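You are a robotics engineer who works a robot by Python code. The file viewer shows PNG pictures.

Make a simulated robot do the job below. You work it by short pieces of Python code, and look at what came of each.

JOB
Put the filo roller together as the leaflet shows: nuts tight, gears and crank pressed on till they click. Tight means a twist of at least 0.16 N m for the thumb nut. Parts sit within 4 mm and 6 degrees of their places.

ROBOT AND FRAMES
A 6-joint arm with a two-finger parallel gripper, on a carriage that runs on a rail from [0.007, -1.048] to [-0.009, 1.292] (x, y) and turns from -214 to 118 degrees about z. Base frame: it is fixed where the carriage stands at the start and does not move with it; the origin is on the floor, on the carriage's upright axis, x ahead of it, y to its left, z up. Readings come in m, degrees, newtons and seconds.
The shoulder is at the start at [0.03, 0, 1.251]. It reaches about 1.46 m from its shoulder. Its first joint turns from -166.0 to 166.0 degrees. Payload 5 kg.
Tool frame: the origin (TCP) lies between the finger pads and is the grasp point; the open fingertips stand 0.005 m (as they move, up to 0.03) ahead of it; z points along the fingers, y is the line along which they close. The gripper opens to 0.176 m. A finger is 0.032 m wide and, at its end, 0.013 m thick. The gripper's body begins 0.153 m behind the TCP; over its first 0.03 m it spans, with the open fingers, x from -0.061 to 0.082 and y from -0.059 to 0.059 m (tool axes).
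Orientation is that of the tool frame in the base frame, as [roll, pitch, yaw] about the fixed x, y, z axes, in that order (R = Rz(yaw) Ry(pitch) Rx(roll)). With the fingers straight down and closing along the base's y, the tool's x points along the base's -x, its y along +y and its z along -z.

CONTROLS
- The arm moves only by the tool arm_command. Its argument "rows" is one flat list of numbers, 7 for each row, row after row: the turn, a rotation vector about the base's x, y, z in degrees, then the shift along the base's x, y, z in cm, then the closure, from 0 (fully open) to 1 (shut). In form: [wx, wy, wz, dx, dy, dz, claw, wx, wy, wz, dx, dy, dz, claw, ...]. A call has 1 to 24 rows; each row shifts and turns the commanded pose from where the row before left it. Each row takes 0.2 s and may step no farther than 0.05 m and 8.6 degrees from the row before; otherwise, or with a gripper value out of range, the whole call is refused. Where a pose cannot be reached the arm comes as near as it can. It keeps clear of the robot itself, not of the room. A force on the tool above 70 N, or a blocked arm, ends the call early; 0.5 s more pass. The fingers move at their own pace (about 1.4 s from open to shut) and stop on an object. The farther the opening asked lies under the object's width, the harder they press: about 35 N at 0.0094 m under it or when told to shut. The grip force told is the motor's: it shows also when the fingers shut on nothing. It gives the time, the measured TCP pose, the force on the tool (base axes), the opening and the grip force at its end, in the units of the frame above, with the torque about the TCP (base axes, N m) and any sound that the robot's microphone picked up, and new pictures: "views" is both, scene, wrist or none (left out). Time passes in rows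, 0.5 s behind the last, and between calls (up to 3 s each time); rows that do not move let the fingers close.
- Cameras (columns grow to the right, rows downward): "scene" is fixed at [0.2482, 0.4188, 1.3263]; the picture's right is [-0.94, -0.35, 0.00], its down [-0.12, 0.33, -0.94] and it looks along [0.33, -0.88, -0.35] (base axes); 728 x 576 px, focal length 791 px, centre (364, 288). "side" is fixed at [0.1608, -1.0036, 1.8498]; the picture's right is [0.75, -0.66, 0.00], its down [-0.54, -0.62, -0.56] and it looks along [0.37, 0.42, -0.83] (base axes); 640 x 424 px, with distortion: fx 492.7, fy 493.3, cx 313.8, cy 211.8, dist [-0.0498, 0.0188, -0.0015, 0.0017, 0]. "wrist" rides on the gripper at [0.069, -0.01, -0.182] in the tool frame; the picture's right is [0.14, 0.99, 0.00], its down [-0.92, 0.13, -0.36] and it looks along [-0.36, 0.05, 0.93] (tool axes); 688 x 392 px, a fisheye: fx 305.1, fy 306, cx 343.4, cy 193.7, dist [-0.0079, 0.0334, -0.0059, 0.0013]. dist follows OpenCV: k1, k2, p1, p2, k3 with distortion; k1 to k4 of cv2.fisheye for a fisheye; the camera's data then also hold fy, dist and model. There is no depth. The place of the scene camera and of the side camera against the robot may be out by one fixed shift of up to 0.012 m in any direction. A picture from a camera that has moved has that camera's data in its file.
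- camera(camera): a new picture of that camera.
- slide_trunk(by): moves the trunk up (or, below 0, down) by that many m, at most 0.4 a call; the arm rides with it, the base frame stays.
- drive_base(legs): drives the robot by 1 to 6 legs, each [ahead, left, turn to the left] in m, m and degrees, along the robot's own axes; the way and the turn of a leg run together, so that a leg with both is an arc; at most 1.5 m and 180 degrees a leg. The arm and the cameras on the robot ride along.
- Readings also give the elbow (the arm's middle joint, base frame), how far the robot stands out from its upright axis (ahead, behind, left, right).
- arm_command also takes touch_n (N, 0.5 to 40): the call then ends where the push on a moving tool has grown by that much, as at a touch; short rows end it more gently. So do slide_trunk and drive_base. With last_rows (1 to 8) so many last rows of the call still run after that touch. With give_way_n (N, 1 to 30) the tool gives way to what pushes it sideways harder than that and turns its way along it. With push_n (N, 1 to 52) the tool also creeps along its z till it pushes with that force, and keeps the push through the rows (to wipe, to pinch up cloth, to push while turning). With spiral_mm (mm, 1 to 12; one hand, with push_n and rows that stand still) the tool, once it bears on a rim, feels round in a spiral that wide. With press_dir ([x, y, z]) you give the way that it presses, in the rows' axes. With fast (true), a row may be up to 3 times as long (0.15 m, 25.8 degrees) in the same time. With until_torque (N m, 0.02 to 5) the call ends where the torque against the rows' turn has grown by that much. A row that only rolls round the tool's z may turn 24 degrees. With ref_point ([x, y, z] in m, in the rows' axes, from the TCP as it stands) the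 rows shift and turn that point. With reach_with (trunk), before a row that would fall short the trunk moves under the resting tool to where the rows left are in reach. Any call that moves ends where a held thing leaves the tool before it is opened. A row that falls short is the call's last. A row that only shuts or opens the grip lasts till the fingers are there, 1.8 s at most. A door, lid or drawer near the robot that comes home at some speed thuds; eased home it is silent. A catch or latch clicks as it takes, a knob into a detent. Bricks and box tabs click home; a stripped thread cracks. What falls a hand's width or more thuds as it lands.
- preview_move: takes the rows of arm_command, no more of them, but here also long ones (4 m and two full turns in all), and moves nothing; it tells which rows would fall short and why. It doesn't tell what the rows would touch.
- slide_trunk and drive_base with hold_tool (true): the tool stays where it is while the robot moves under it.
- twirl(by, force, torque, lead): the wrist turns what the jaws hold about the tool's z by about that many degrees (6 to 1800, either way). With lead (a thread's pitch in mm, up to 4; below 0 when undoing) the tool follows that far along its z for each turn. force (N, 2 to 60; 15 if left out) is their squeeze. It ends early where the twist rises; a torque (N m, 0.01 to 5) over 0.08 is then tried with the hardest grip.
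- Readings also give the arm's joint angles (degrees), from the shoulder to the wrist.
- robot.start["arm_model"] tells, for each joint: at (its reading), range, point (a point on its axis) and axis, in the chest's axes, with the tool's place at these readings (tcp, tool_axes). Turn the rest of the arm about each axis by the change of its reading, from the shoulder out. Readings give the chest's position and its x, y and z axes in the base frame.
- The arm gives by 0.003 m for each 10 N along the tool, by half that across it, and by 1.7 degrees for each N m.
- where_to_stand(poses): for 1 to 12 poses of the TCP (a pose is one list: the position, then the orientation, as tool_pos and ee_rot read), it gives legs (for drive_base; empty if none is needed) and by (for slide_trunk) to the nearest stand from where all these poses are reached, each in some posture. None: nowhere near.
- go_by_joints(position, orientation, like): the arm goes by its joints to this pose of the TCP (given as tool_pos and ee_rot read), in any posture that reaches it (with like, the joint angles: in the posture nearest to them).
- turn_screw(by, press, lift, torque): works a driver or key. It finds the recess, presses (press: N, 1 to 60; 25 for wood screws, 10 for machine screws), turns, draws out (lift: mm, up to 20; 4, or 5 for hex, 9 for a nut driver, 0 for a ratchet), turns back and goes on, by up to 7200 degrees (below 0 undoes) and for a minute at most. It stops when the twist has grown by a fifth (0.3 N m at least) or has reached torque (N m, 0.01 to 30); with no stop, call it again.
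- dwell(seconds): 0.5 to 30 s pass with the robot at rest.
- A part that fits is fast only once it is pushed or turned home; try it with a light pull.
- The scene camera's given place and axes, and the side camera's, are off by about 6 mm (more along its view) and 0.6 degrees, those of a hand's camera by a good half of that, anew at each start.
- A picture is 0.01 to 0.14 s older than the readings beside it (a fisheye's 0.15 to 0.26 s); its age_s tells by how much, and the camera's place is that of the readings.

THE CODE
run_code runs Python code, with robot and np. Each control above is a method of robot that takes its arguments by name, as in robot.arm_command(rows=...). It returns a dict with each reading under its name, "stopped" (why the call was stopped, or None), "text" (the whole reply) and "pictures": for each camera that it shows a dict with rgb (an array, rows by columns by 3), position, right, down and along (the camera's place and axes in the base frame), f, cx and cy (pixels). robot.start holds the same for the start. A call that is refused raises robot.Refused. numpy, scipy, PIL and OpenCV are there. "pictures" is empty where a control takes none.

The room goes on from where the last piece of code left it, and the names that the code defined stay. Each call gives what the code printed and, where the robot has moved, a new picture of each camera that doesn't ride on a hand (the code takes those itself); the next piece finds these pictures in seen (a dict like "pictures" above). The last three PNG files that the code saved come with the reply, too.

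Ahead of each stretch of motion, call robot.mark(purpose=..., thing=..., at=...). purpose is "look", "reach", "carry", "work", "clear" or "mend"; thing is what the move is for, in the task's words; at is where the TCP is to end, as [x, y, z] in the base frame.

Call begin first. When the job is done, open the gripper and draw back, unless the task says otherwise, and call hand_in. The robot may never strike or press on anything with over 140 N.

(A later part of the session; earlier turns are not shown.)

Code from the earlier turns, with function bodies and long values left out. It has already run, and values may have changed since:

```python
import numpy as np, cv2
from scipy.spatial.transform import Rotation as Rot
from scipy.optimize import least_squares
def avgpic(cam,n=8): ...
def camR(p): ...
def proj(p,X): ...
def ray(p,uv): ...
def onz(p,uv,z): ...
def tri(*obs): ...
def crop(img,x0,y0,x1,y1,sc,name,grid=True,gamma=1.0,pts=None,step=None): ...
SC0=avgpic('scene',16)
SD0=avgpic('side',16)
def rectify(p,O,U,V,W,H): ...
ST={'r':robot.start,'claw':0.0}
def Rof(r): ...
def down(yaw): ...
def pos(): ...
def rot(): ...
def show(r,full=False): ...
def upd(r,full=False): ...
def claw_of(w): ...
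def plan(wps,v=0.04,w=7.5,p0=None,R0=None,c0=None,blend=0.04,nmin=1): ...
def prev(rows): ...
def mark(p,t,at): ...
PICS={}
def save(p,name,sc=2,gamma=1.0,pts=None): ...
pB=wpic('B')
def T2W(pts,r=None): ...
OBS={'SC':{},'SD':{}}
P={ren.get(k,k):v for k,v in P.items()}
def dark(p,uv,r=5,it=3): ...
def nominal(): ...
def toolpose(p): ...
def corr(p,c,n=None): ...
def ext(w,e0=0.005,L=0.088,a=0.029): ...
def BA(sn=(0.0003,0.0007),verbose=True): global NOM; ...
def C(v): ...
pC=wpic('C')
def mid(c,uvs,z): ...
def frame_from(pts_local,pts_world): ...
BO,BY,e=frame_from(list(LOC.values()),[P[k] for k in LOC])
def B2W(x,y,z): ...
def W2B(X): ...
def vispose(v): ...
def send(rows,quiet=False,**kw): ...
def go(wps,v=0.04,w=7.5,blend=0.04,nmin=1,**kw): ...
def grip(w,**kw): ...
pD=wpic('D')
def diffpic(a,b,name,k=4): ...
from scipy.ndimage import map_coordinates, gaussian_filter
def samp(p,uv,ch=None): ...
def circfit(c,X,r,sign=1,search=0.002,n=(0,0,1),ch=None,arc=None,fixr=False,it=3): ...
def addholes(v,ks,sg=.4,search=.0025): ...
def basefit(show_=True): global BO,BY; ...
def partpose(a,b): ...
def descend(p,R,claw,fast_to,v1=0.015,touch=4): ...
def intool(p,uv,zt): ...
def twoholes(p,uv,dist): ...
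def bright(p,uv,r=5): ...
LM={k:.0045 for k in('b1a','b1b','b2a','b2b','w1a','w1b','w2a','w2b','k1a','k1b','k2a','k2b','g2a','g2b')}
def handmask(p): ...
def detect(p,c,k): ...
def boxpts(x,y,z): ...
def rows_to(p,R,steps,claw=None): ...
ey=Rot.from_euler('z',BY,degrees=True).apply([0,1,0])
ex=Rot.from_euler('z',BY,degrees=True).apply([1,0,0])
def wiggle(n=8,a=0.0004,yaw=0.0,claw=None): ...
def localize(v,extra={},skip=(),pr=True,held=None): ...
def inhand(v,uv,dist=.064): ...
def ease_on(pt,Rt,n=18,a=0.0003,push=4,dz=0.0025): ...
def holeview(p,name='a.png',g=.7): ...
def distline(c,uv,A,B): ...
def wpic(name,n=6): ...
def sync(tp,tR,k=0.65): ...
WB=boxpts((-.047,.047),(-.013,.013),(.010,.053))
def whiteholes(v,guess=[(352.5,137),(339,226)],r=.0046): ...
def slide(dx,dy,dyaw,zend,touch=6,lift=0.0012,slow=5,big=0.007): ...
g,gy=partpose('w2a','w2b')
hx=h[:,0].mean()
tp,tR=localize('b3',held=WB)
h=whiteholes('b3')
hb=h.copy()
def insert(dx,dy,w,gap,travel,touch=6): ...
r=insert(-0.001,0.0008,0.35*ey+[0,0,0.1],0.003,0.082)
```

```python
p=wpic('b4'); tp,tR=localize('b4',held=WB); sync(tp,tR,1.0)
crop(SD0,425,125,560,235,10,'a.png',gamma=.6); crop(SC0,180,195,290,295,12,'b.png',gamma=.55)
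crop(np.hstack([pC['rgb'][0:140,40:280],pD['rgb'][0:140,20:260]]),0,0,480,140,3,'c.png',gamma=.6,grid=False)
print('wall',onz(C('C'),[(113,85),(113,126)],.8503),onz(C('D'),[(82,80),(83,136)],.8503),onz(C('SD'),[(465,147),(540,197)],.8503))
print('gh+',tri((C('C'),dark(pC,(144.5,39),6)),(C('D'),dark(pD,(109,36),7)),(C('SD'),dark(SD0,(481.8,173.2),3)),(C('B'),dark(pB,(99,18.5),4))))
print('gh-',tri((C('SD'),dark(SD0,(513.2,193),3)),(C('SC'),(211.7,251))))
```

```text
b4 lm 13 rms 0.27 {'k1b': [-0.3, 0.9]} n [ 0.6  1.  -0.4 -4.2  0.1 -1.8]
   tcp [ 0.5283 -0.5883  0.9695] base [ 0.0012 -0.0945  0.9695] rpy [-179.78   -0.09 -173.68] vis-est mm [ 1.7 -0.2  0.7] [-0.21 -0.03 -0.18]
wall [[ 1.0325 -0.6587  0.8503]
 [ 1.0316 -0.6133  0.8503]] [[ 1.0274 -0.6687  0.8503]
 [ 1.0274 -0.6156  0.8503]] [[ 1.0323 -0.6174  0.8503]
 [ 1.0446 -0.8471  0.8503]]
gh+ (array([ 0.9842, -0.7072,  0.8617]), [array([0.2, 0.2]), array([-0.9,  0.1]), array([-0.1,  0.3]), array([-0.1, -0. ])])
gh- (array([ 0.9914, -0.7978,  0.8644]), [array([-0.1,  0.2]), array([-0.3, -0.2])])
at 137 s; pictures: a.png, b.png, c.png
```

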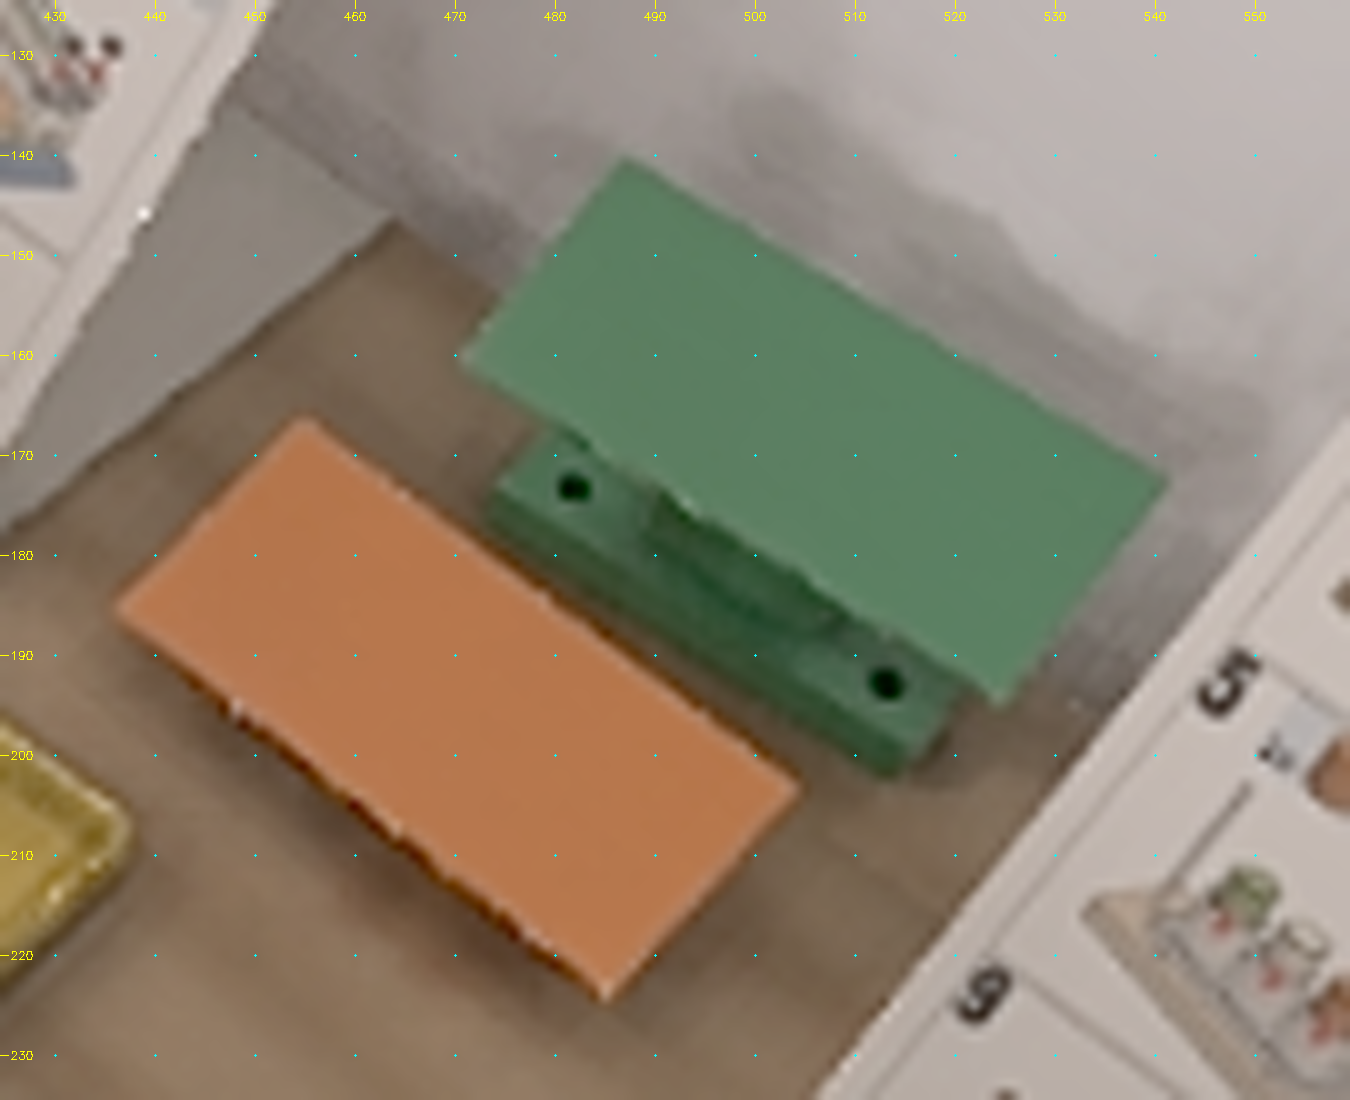

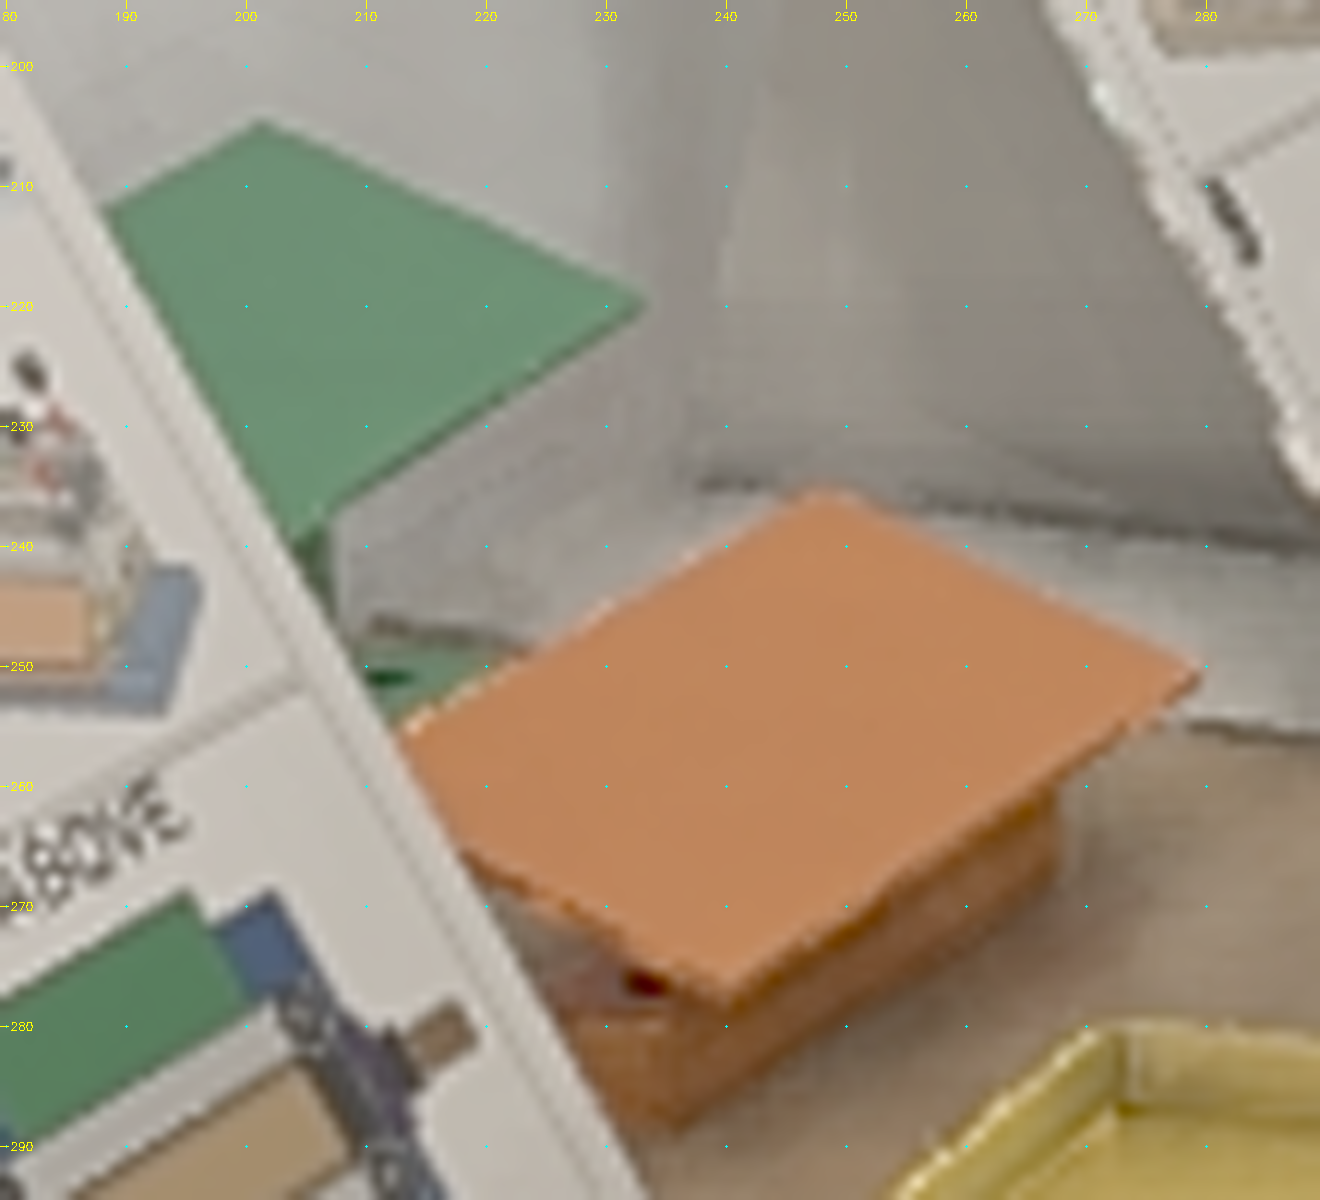

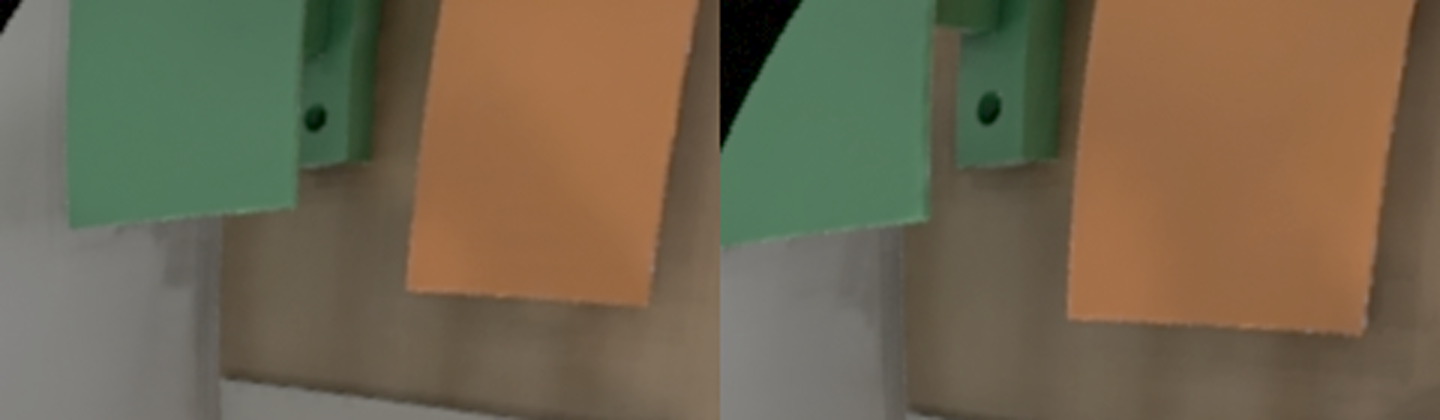

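```python
CO={'oLn':{'SC':(239.5,277),'SD':(436,185.3),'C':(255.7,101.5),'D':(234.3,111.3),'E':(247,73.3),'F':(235,70)},'oHn':{'SD':(454.8,165.8),'C':(175.3,96.7),'D':(135.7,106.3),'B':(109,46)},
'oLf':{'SC':(279.7,250.6),'SD':(485.2,224.5)},'oHf':{'SC':(248.3,234.8),'SD':(504.7,203.3)},
'gLn':{'SD':(470.3,160.3),'C':(138.3,69),'D':(89.3,72.7)},'gHn':{'SD':(487,140),'C':(62.7,75.7),'B':(51.5,36.5)},'gLf':{'SC':(233.5,219.6),'SD':(524.8,195.2)},'gHf':{'SC':(201.2,204.3),'SD':(541.6,172.7)},
'feta':{'SC':(300.5,257),'SD':(496,247.5)},'ofoot':{}}
CP={}
for k,o in CO.items():
    if o: X,e=tri(*[(C(v),uv) for v,uv in o.items()]); CP[k]=X; print(k,X,np.abs(e).max())
for n in 'og':
    c4=np.array([CP[n+k] for k in('Ln','Hn','Lf','Hf')]); d=(c4[0]+c4[1]-c4[2]-c4[3])/2; e=(c4[1]+c4[3]-c4[0]-c4[2])/2
    print(n,'centre',c4.mean(0),'len',np.linalg.norm(d),'yaw',np.degrees(np.arctan2(-d[0],d[1])),'across',e,np.linalg.norm(e))
for z in(.8625,.8645,.8665): print(z,'o hole',onz(C('SC'),(233,276.5),z),'foot top',onz(C('SC'),(235.3,279.2),z),'g holes',onz(C('SD'),[dark(SD0,(481.8,173.2),3),dark(SD0,(513.2,193),3)],z).round(4).tolist())
print('foot bottom',onz(C('SC'),[(235.5,289),(267.8,267.3)],.8503), 'gfoot',onz(C('SD'),[(473,176.8),(513.3,202.7)],.8503))
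print('feta edge',[onz(C('SD'),(560,170),z) for z in (.95,1.0)], tri((C('SC'),(222.5,110)),(C('SD'),(581,141))))
```

```text
oLn [ 0.8554 -0.6602  0.8772] 1.1
oHn [ 0.9187 -0.6597  0.9006] 1.4
oLf [ 0.8571 -0.8112  0.8765] 0.2
oHf [ 0.9203 -0.8103  0.9003] 0.4
gLn [ 0.9467 -0.6807  0.9178] 2.0
gHn [ 1.0108 -0.6748  0.941 ] 0.5
gLf [ 0.9608 -0.8313  0.9187] 0.1
gHf [ 1.0233 -0.8241  0.9436] 0.1
feta [ 0.8417 -0.8628  0.8512] 0.5
o centre [ 0.8879 -0.7354  0.8886] len 0.15076320244997313 yaw 0.6315328247130588 across [0.0632 0.0007 0.0236] 0.06751070698900759
g centre [ 0.9854 -0.7527  0.9303] len 0.1505374270399014 yaw 5.064113351971424 across [0.0633 0.0066 0.0241] 0.06807678530724867
0.8625 o hole [ 0.8879 -0.6934  0.8625] foot top [ 0.8778 -0.6831  0.8625] g holes [[0.9846, -0.707, 0.8625], [0.9938, -0.7971, 0.8625]]
0.8645 o hole [ 0.8851 -0.6886  0.8645] foot top [ 0.875  -0.6783  0.8645] g holes [[0.9829, -0.7076, 0.8645], [0.9921, -0.7976, 0.8645]]
0.8665 o hole [ 0.8823 -0.6837  0.8665] foot top [ 0.8722 -0.6735  0.8665] g holes [[0.9812, -0.7082, 0.8665], [0.9904, -0.798, 0.8665]]
foot bottom [[ 0.8711 -0.6704  0.8503]
 [ 0.871  -0.7887  0.8503]] gfoot [[ 0.9684 -0.6952  0.8503]
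 [ 0.9796 -0.8128  0.8503]]
feta edge [array([ 1.0573, -0.8495,  0.95  ]), array([ 1.007 , -0.8583,  1.    ])] (array([ 0.9903, -0.8645,  1.1127]), [array([0., 0.]), array([ 0., -0.])])
at 137 s; pictures: none, as the robot has not moved
```

```python
def still(n=1): return [[0,0,0,0,0,0,ST['claw']]]*n
def hover(wps,v=0.035,blend=.03,w=7.5):
    rows=plan(wps,v,w,p0=ST['p'],R0=ST['R'],blend=blend)
    last=rows[-1].copy(); rows[-1,:6]*=.8; last[:6]*=.2; z=last*0; z[6]=last[6]
    return send(np.vstack([rows,last,z]))
mark('clear','second white bearing block',B2W(0,-0.095,1.04))
r=grip(0.038,quiet=True)
oc=np.array([0.8879,-0.7354]); oy=0.63
mark('reach','orange chute',(oc[0]-0.011,oc[1],0.8865))
r=hover([(B2W(0.001,-0.095,1.055),down(186),None),((0.80,-0.72,1.02),down(181),claw_of(0.15)),((oc[0]-0.011,oc[1],0.97),down(180+oy),claw_of(0.163)),((oc[0]-0.011,oc[1],0.935),None,None)],blend=.025)
p=wpic('c1'); tp,tR=localize('c1')
save(p,'a.png',gamma=.8,pts=proj(C('c1'),[P[k] for k in OBS.get('c1',{})]+list(CP.values())))
```

```text
time=142.2 tool_pos=[0.8758, -0.7347, 0.9357] ee_rot=[179.5, 0.0, -179.2] contact_force=[-0.7, 0.4, 0.6] torque=[-0.03, -0.02, -0.01] width=0.1629 grip_force=0.1 stopped= None
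   > joints allow a turn about the tool's z of: [180.0, -160.0]
   reading-est mm [-1.1  0.7  0.7] deg [0.5  0.01 0.17]
c1 lm 1 rms 0.11 {} n [ 2.1 -0.2 -0.8 -0.7 -1.1 -0.7]
   tcp [ 0.8782 -0.736   0.9348] base [ 0.3333 -0.2789  0.9348] rpy [ 179.52    0.05 -179.19] vis-est mm [ 1.3 -0.6 -0.2] [ 0.48 -0.05  0.18]
at 142 s; pictures: scene, side, a.png
```

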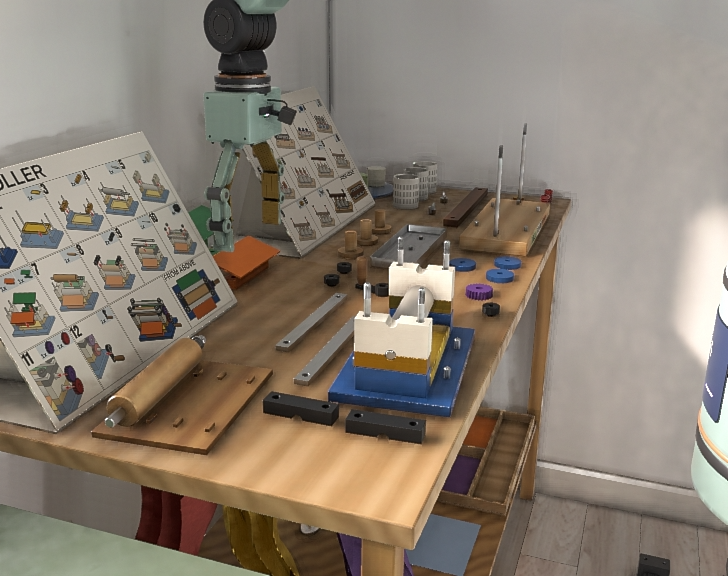

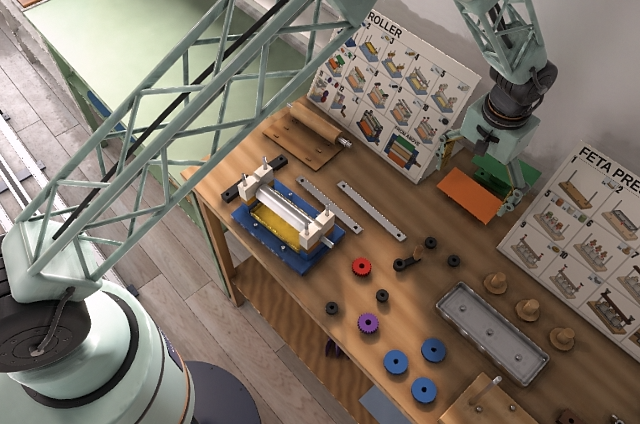

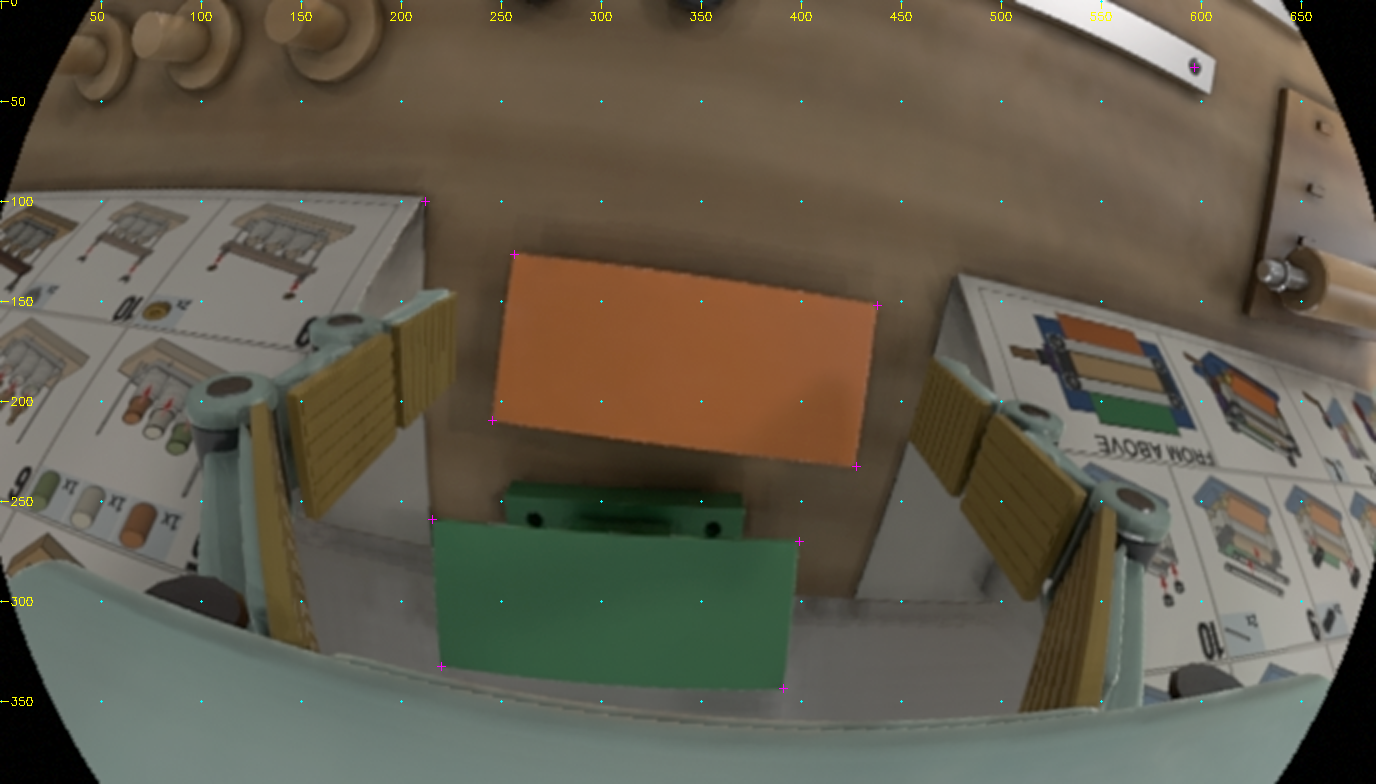

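```python
def colch(p,kind):
    im=p['rgb'].astype(float); R_,G_,B_=im[...,0],im[...,1],im[...,2]; s=im.sum(2)+30
    return (R_-G_*1.0-0*B_)/s*300 if kind=='o' else (G_-R_)/s*300
def platepts(x,n=14):
    # x: centre(3), yaw, incline, roll, length, width
    R=Rot.from_euler('z',x[3])*Rot.from_euler('x',x[5])*Rot.from_euler('y',-x[4]); L,W=x[6]/2,x[7]/2; t=np.linspace(-.88,.88,n); pts=[];nr=[]
    for s in(1,-1):
        pts+=[(s*W,L*a,0) for a in t]; nr+=[(s,0,0)]*n; pts+=[(W*a,s*L,0) for a in t[::2]]; nr+=[(0,s,0)]*len(t[::2])
    return x[:3]+R.apply(pts),R.apply(nr),R
def plate_edges(c,x,kind,mask=None,sr=4):
    X,N,_=platepts(x); uv=proj(c,X); d=proj(c,X+N*.001)-uv; 
    t=proj(c,X+np.cross(N,_.apply([0,0,1]))*.001)-uv; nn=np.c_[-t[:,1],t[:,0]]; nn/=np.linalg.norm(nn,axis=1)[:,None]; nn*=np.sign((nn*d).sum(1))[:,None]
    g=gaussian_filter(colch(c,kind),.6); s=np.linspace(-sr,sr,41); out=[]; H,W=g.shape
    for i in range(len(X)):
        u,v=uv[i]
        if not(5<u<W-5 and 5<v<H-5) or (mask is not None and mask[int(v),int(u)]): continue
        q=uv[i]+s[:,None]*nn[i]; val=map_coordinates(g,[q[:,1],q[:,0]],order=3,mode='nearest'); gr=-np.gradient(val); j=gr.argmax()
        if val[:8].mean()-val[-8:].mean()<8 or j in(0,40): continue
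        w=np.clip(gr-gr[j]*.5,0,None); out.append((i,*(uv[i]+(w@s/w.sum())*nn[i]),*nn[i]))
    return np.array(out)
def fitplate(views,x0,kind,sig):
    x=np.array(x0,float)
    for it in range(2):
        E=[(c,plate_edges(c,x,kind,m,4 if it==0 else 2.5)) for c,m in views]
        def f(x):
            X=platepts(x)[0]; o=[((proj(c,X[e[:,0].astype(int)])-e[:,1:3])*e[:,3:5]).sum(1)/.4 for c,e in E if len(e)]
            return np.r_[np.concatenate(o),(x-x0)/sig]
        s=least_squares(f,x,loss='cauchy',x_scale=1e-3); x=s.x
    print(kind,'n',[len(e) for c,e in E],'med',np.median(np.abs(s.fun[:-8])*.4).round(2),x[:3],np.degrees(x[3:6]).round(2),x[6:]); return x
OBS['c1'].update({'or2':(257,126.3,1.5),'or3':(438,151.8,1.5),'or1':(246,209.5,1.5)})
sig=np.array([.003,.003,.003,.02,.03,.002,.002,.002])
hm=cv2.dilate(handmask(PICS['c1']),np.ones((5,5),np.uint8))
xo=fitplate([(C('c1'),hm),(C('SD'),None),(C('C'),None),(C('E'),None)],np.r_[0.8879,-0.7354,0.8886,np.radians([.63,20.5,0]),.15,.0675],'o',sig)
xg=fitplate([(C('c1'),hm),(C('SD'),None),(C('C'),None),(C('E'),None)],np.r_[0.9854,-0.7527,0.9303,np.radians([5.5,20.5,0]),.15,.0675],'g',sig)
pc=PICS['c1']
ghp=tri((C('c1'),dark(pc,(356,264),6)),(C('C'),dark(pC,(144.5,39),6)),(C('D'),dark(pD,(109,36),7)),(C('SD'),dark(SD0,(481.8,173.2),3))); print(ghp)
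ghm=tri((C('c1'),dark(pc,(267,259.5),6)),(C('SD'),dark(SD0,(513.2,193),3)),(C('SC'),(211.7,251))); print(ghm)
for z in(.8625,.8645):
    hh=onz(C('c1'),[dark(pc,(356,264),6),dark(pc,(267,259.5),6)],z); print(z,Rot.from_euler('z',-xg[3]).apply(hh-xg[:3]))
print(Rot.from_euler('z',-xg[3]).apply(np.array([ghp[0],ghm[0]])-xg[:3]))
crop(pc,200,220,420,350,6,'a.png',gamma=.6,pts=proj(C('c1'),platepts(xg)[0]))
```

```text
o n [42, 42, 22, 15] med 0.39 [ 0.8883 -0.7358  0.8864] [ 0.59 21.21 -0.01] [0.1531 0.0704]
g n [31, 31, 13, 9] med 0.13 [ 0.9854 -0.7532  0.9298] [ 5.53 20.04 -0.1 ] [0.151  0.0691]
(array([ 0.9842, -0.7074,  0.8618]), [array([0.3, 0.2]), array([0.2, 0.1]), array([-0.9, -0.1]), array([-0.1,  0.3])])
(array([ 0.9913, -0.7977,  0.8644]), [array([-0. ,  0.1]), array([-0.1,  0.2]), array([-0.3, -0.2])])
0.8625 [[ 0.0024  0.0453 -0.0673]
 [ 0.0028 -0.0454 -0.0673]]
0.8645 [[ 0.001   0.0451 -0.0653]
 [ 0.0014 -0.0449 -0.0653]]
[[ 0.0032  0.0457 -0.0681]
 [ 0.0016 -0.0449 -0.0654]]
at 142 s; pictures: a.png
```

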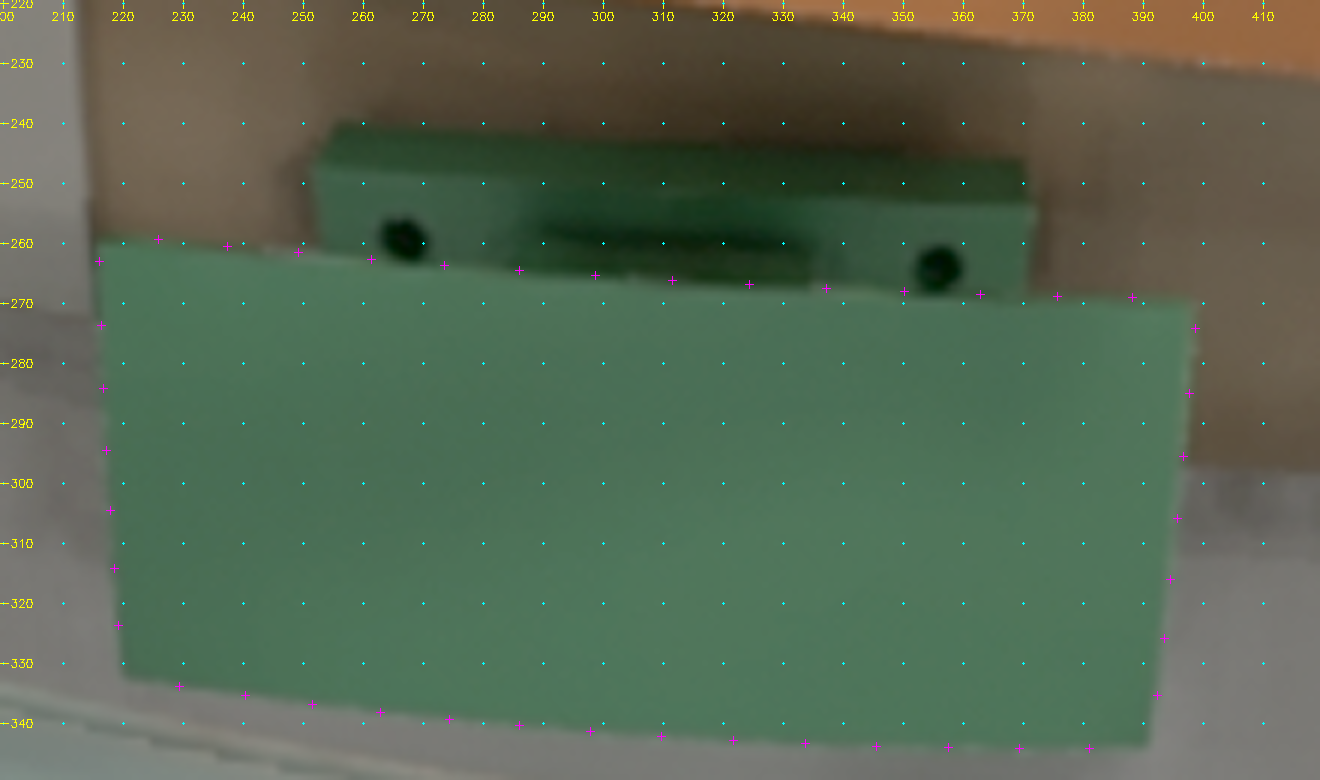

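```python
sync(tp,tR)
r=descend((0.8772,-0.7357,0.8865),down(180.6),claw_of(0.163),0.025)
assert not r['stopped']
r=grip(0.138); r=upd(robot.dwell(seconds=.5))
p=wpic('c2'); hm=cv2.dilate(handmask(p),np.ones((5,5),np.uint8))
tp,tR=localize('c2')
xo2=fitplate([(C('c2'),hm)],xo,'o',np.array([.003,.003,.0005,.02,.004,.004,.002,.002]))
crop(p,150,100,540,320,3,'a.png',gamma=.8,pts=proj(C('c2'),platepts(xo2)[0]))
```

```text
time=144.9 tool_pos=[0.8755, -0.7349, 0.8867] ee_rot=[179.9, 0.1, -179.6] contact_force=[-0.3, -0.1, 0.5] torque=[-0.01, 0.01, -0.02] width=0.1629 grip_force=0.1 stopped= None
   > joints allow a turn about the tool's z of: [180.0, -160.0]
   reading-est mm [-1.7  0.8  0.2] deg [ 0.1 -0.1 -0.2]
time=145.6 tool_pos=[0.8749, -0.7355, 0.888] ee_rot=[179.9, 0.1, -179.6] contact_force=[-0.3, -0.1, 2.1] torque=[0.0, 0.05, -0.03] width=0.1494 grip_force=34.4 stopped= None
   > mean force: [-0.1, 0.17, 1.22]
   > joints allow a turn about the tool's z of: [180.0, -160.0]
   reading-est mm [-2.3  0.2  1.5] deg [ 0.1 -0.1 -0.2]
time=146.1 tool_pos=[0.8749, -0.7355, 0.888] ee_rot=[179.9, 0.1, -179.6] contact_force=[-0.6, 1.2, 2.8] torque=[-0.02, 0.06, 0.03] width=0.1494 grip_force=34.5 stopped= None
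   > mean force: [-0.05, -0.06, 2.24]
c2 lm 1 rms 0.11 {} n [ 0.6 -0.7 -1.8 -1.2 -0.6 -0.2]
   tcp [ 0.8758 -0.7348  0.8861] base [ 0.3311 -0.2774  0.8861] rpy [ 179.94    0.07 -179.75] vis-est mm [-1.4  0.9 -0.4] [ 0.06 -0.07 -0.35]
o n [32] med 0.36 [ 0.8877 -0.7349  0.8864] [ 0.43 21.2  -0.07] [0.1509 0.0696]
at 146 s; pictures: scene, side, a.png
```

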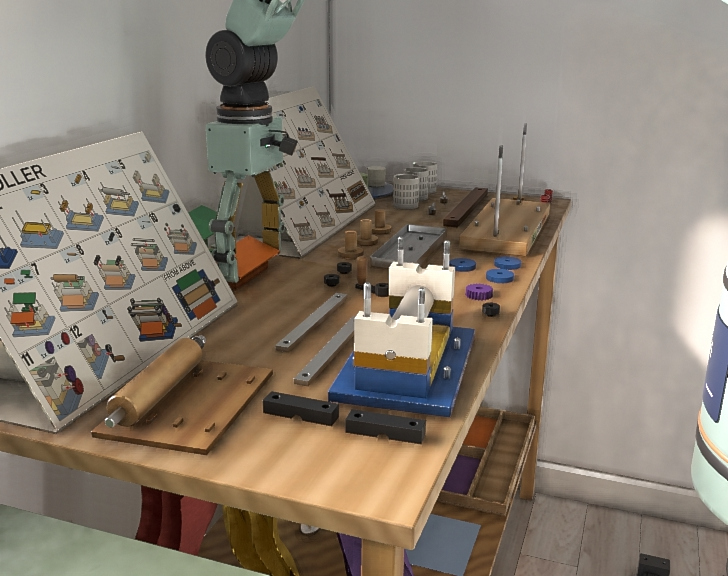

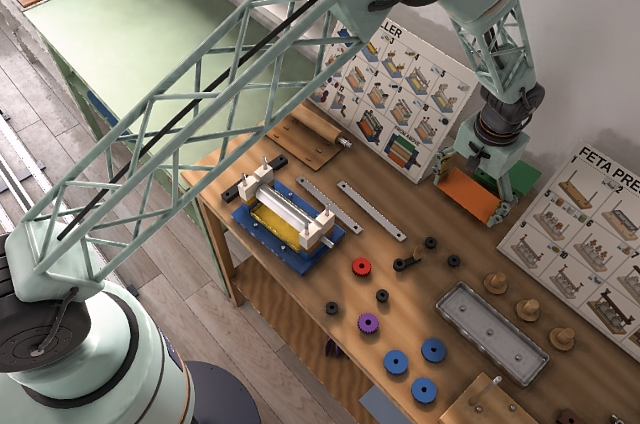

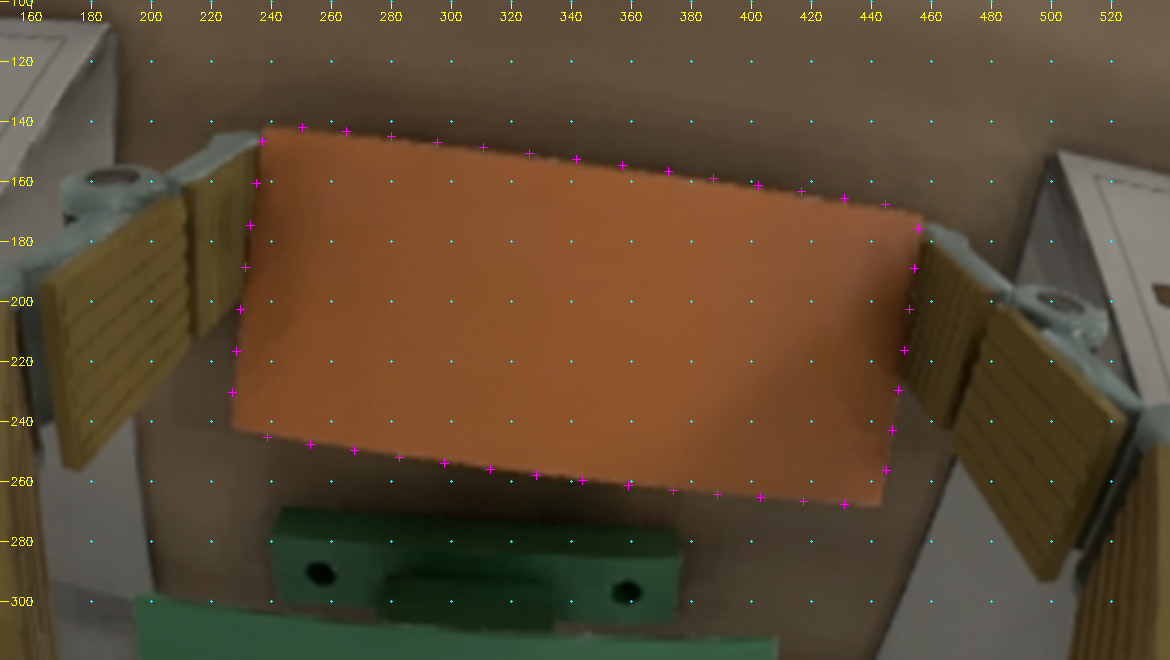

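```python
def plate_in_tool(v,x):
    tp,tR=vispose(v); return tR.inv().apply(x[:3]-tp), tR.inv()*Rot.from_euler('z',x[3])
oT,oR=plate_in_tool('c2',xo2); print(oT,oR.as_euler('xyz',degrees=True))
OBS.pop('c2')
Rt=Rot.from_euler('z',BY,degrees=True)*oR.inv(); pc_=(P['pin2']+P['pin3'])/2; pt=pc_-Rt.apply(oT); print(W2B(pt),Rt.as_euler('xyz',degrees=True))
mark('carry','orange chute',(pt[0],pt[1],0.901))
r=hover([((0.877,-0.7357,0.97),None,None),((0.74,-0.63,1.06),down(183),None),((pt[0],pt[1],1.06),Rt,None),((pt[0],pt[1],0.921),None,None)],blend=.035)
OPL=boxpts((-.046,.022),(-.077,.077),(-.014,.014))
p=wpic('c3'); tp,tR=localize('c3',held=OPL,skip=('pin2','pin3'))
hm=cv2.dilate(handmask(p),np.ones((5,5),np.uint8))
x0=xo2.copy(); x0[:3]=tp+tR.apply(oT); x0[3]=np.radians(BY)
xo3=fitplate([(C('c3'),hm)],x0,'o',np.array([.003,.003,.0005,.02,.004,.004,.002,.002])); print(W2B(xo3[:3]),W2B(pc_),plate_in_tool('c3',xo3)[0])
save(p,'a.png',gamma=.8,pts=proj(C('c3'),[P[k] for k in OBS['c3']]))
SCc=avgpic('scene',5); crop(SCc,410,300,500,400,10,'b.png',gamma=.8)
```

```text
[-0.0119 -0.0001 -0.0002] [179.9442  -0.0711 179.8179]
[-0.0711  0.0003  0.8788] [ 179.944     0.0709 -174.0363]
time=151.0 tool_pos=[0.4508, -0.504, 1.0463] ee_rot=[179.9, -0.3, -174.3] contact_force=[0.3, -0.9, -0.9] torque=[0.01, 0.04, -0.04] width=0.1494 grip_force=34.4 stopped= None
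   > out of reach, approached as far as the arm can: row 6 (row 6: joint 3 at its end (1 is at the shoulder); short by 0.013 m and 0.0 degrees)
   > joints allow a turn about the tool's z of: [170.0, -170.0]
   reading-est mm [  4.7  -2.3 125.3] deg [ 0.01  0.37 -0.26]
c3 lm 6 rms 0.23 {} n [ 0.   0.4  1.1 -6.6  0.   1.5]
   tcp [ 0.4533 -0.5043  1.0474] base [-0.0643 -0.003   1.0474] rpy [-179.74   -0.35 -174.18] vis-est mm [  7.2  -2.6 126.4] [-0.36  0.39 -0.14]
o n [31] med 0.15 [ 0.4646 -0.5032  1.0475] [ 5.89 21.19 -0.1 ] [0.1502 0.068 ]
[-0.053  -0.0031  1.0475] [-0.0592  0.0002  0.879 ] [-0.0113 -0.0001 -0.0002]
at 151 s; pictures: scene, side, a.png, b.png
```

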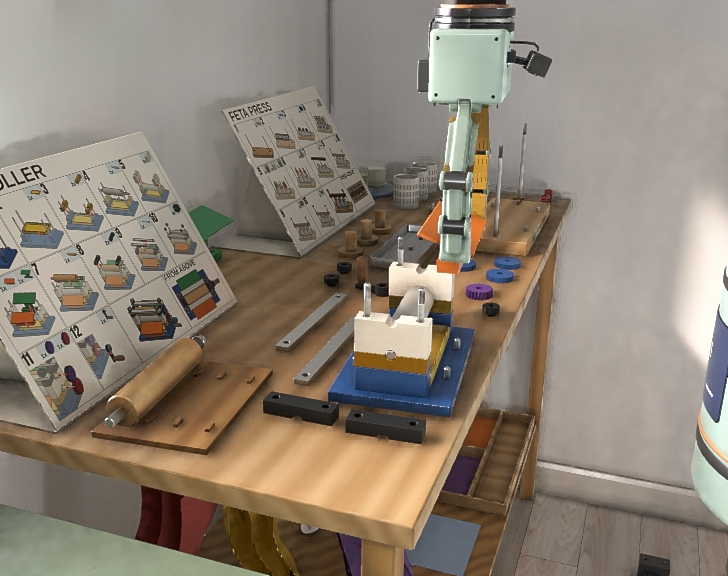

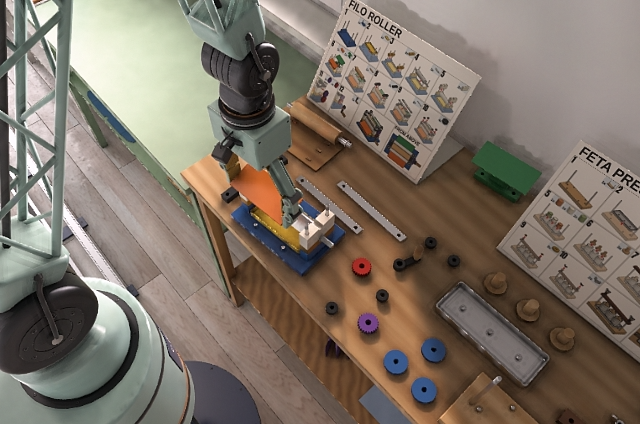

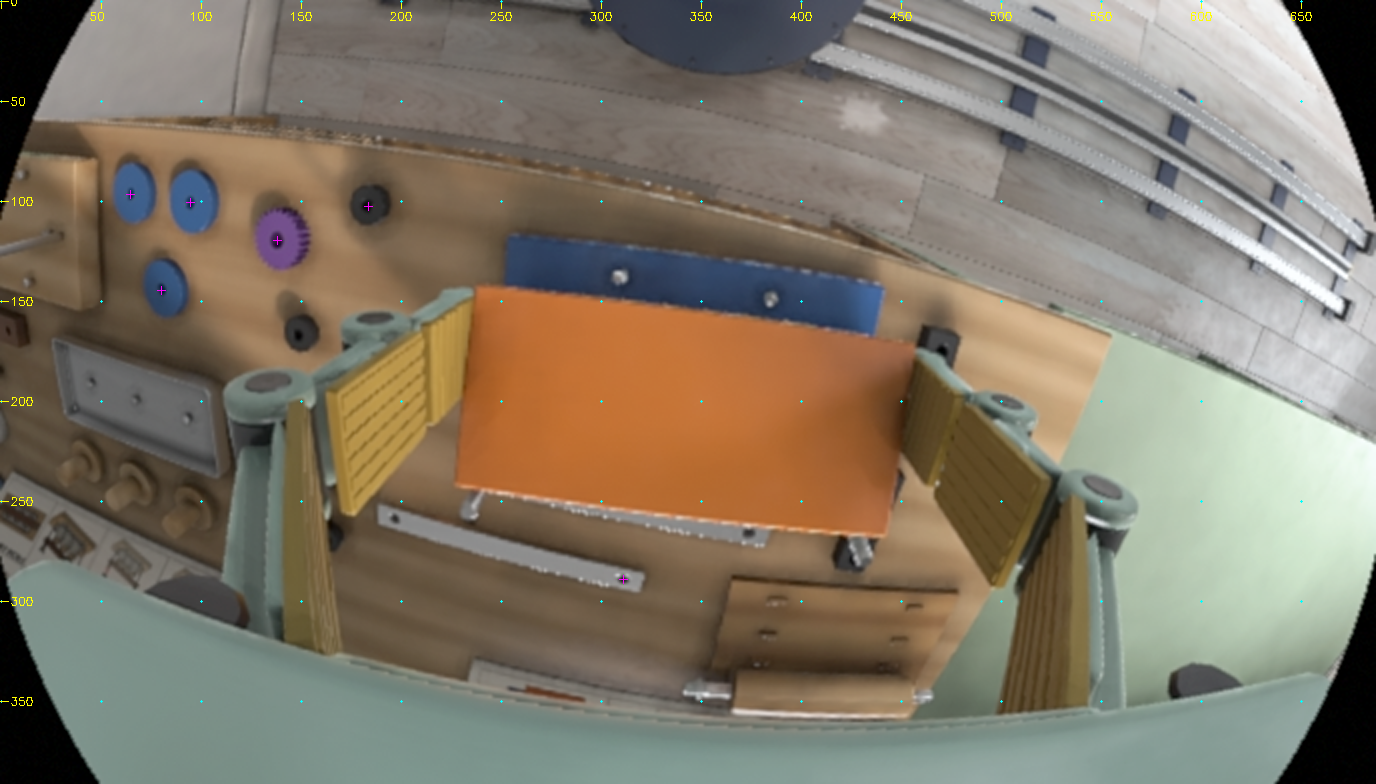

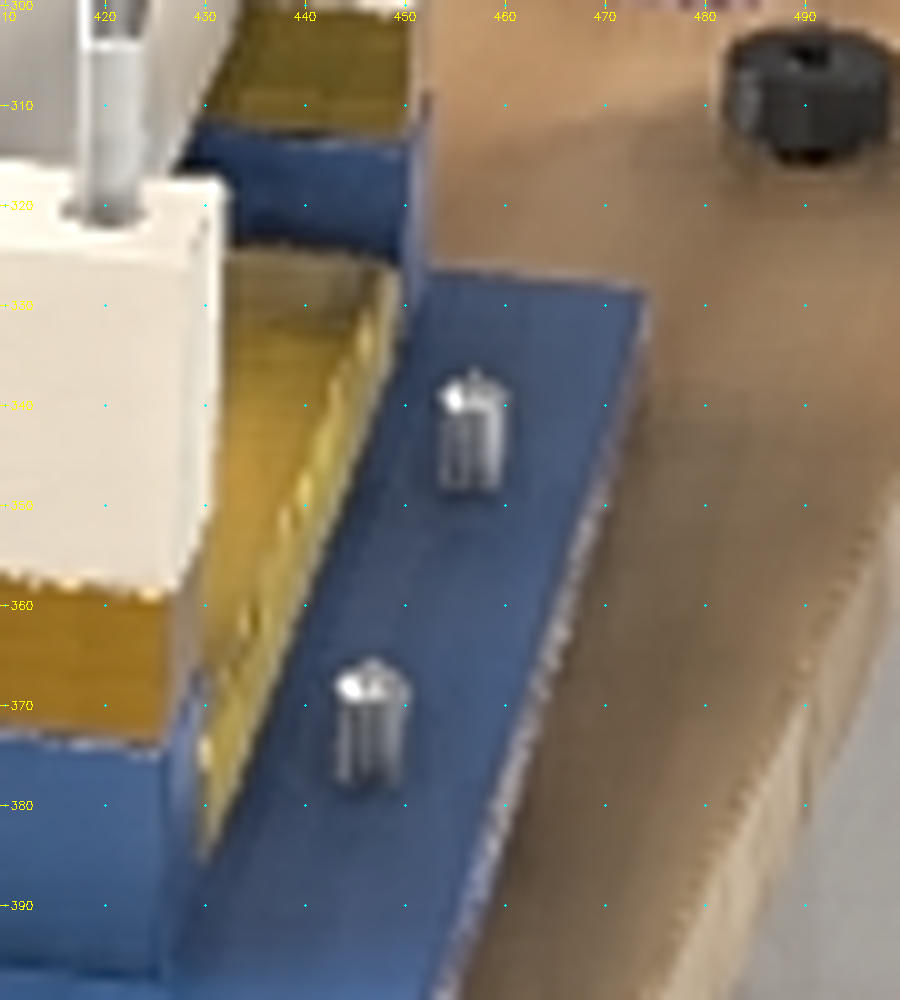

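```python
def send(rows,quiet=False,**kw):
    rows=np.atleast_2d(np.array(rows,float)); nch=int(np.ceil(len(rows)/24))
    for ch in np.array_split(rows,nch):
        r=robot.arm_command(rows=[float(x) for x in ch.ravel()],**kw); ST['r']=r; ST['claw']=float(ch[-1,6])
        if 'out of reach' in r['text'] and not r['stopped']: r['stopped']='fell short'
        if r['stopped'] or any(k in kw for k in('push_n','give_way_n','ref_point')):
            ST['p']=pos(); ST['R']=rot()
            if r['stopped']: break
        else:
            for row in ch: ST['p']=ST['p']+row[3:6]/100; ST['R']=Rot.from_rotvec(np.radians(row[:3]))*ST['R']
    if not quiet or r['stopped']: show(r)
    return r
def show(r,full=False):
    if full: print(r['text']); return
    print(f"t={r.get('time')} p={r.get('tool_pos')} rpy={r.get('ee_rot')} F={r.get('contact_force')} T={r.get('torque')} w={r.get('width')} grip={r.get('grip_force')} j={r.get('joint angles')}",'STOP' if r['stopped'] else '')
    known={'time','tool_pos','ee_rot','contact_force','torque','width','grip_force','joint angles','elbow','trunk travel left (down, up)','robot x, y, heading','stands out','chest position','chest axes',"joints allow a turn about the tool's z of"}
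    for l in r['text'].split('\n'):
        if l.split(':')[0] not in known: print('   >',l[:230])
mark('carry','orange chute',(pt[0],pt[1],0.901))
r=upd(robot.slide_trunk(by=-0.2,hold_tool=True)); print(r['chest position'],r['trunk travel left (down, up)'])
p=wpic('c4'); ST['p'],ST['R']=pos(),rot(); tp,tR=localize('c4',held=boxpts((-.044,.019),(-.075,.075),(-.012,.012))); sync(tp,tR,1.0)
prev(plan([((pt[0],pt[1],1.02),Rt,None),((pt[0],pt[1],0.895),None,None)],p0=ST['p'],R0=ST['R']))
```

```text
t=154.5 p=[0.4509, -0.5039, 1.0468] rpy=[-180.0, -0.2, -174.3] F=[0.5, -0.3, -1.3] T=[0.03, 0.03, -0.02] w=0.1494 grip=34.5 j=[-7.1, 2.6, 0.0, 135.3, 0.0, 42.4, 1.6] 
[0.0042, -0.5594, 1.0522] [-0.018, 0.332]
c4 lm 8 rms 0.36 {'pin3': [-0.6, 1.0]} n [ 0.3 -0.5  1.2 -3.1 -0.6  0.2]
   tcp [ 0.4528 -0.5044  1.0475] base [-0.0648 -0.0031  1.0475] rpy [-179.87   -0.25 -174.29] vis-est mm [ 1.9 -0.5  0.7] [-0.14  0.03  0.01]
every row is in reach
at 154 s; pictures: scene, side
```

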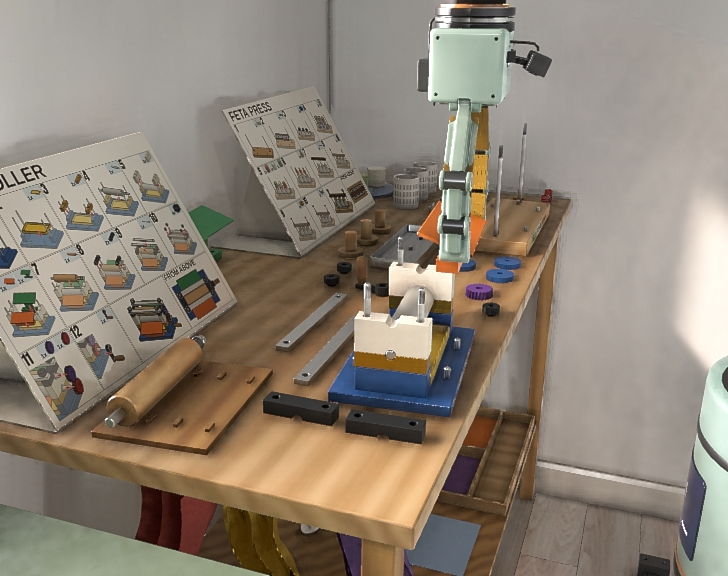

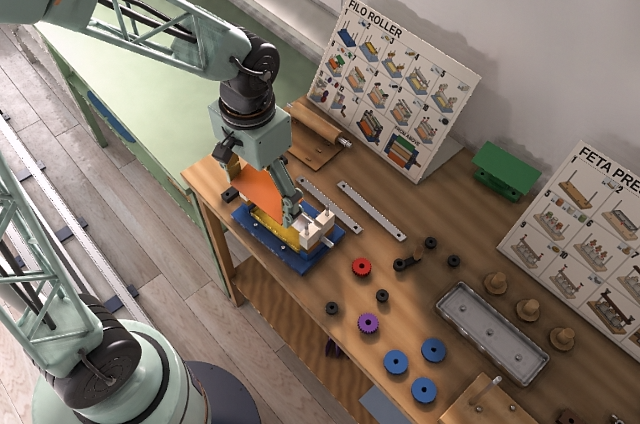

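```python
oT=np.array([-0.0116,-0.0001,-0.0002]); pt=pc_-Rt.apply(oT)
r=hover([((pt[0],pt[1],1.025),Rt,None),((pt[0],pt[1],0.921),None,None)],v=0.025,blend=.01)
p=wpic('c5'); tp,tR=localize('c5',held=OPL,skip=('pin2','pin3'))
hm=cv2.dilate(handmask(p),np.ones((5,5),np.uint8))
x0=xo3.copy(); x0[:3]=tp+tR.apply(oT); x0[3]=np.radians(BY)
xo5=fitplate([(C('c5'),hm)],x0,'o',np.array([.003,.003,.0005,.02,.004,.004,.002,.002])); print(W2B(xo5[:3]),W2B(pc_),plate_in_tool('c5',xo5)[0])
save(p,'a.png',gamma=.8,pts=proj(C('c5'),[P[k] for k in list(OBS['c5'])+['basec1','basec2','studA','studB','studC','studD']]))
SCc=avgpic('scene',5); crop(SCc,410,300,500,400,10,'b.png',gamma=.7)
```

```text
t=156.4 p=[0.4448, -0.5005, 0.9205] rpy=[179.8, 0.2, -173.8] F=[0.0, 0.2, -0.7] T=[0.01, 0.05, 0.0] w=0.1494 grip=34.6 j=[-7.5, 13.7, 0.0, 144.4, 0.4, 21.7, 1.2] 
c5 lm 6 rms 0.2 {} n [ 0.6 -0.2  1.5 -1.3 -1.  -0.9]
   tcp [ 0.446  -0.5012  0.921 ] base [-0.0713  0.0008  0.921 ] rpy [ 179.96    0.17 -173.83] vis-est mm [-0.5  0.5  0. ] [-0.01 -0.1   0.21]
o n [31] med 0.25 [ 0.4577 -0.4999  0.9213] [ 6.21 21.18  0.  ] [0.1516 0.0682]
[-0.0595  0.0009  0.9213] [-0.0592  0.0002  0.879 ] [-0.0118  0.     -0.0003]
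at 156 s; pictures: scene, side, a.png, b.png
```

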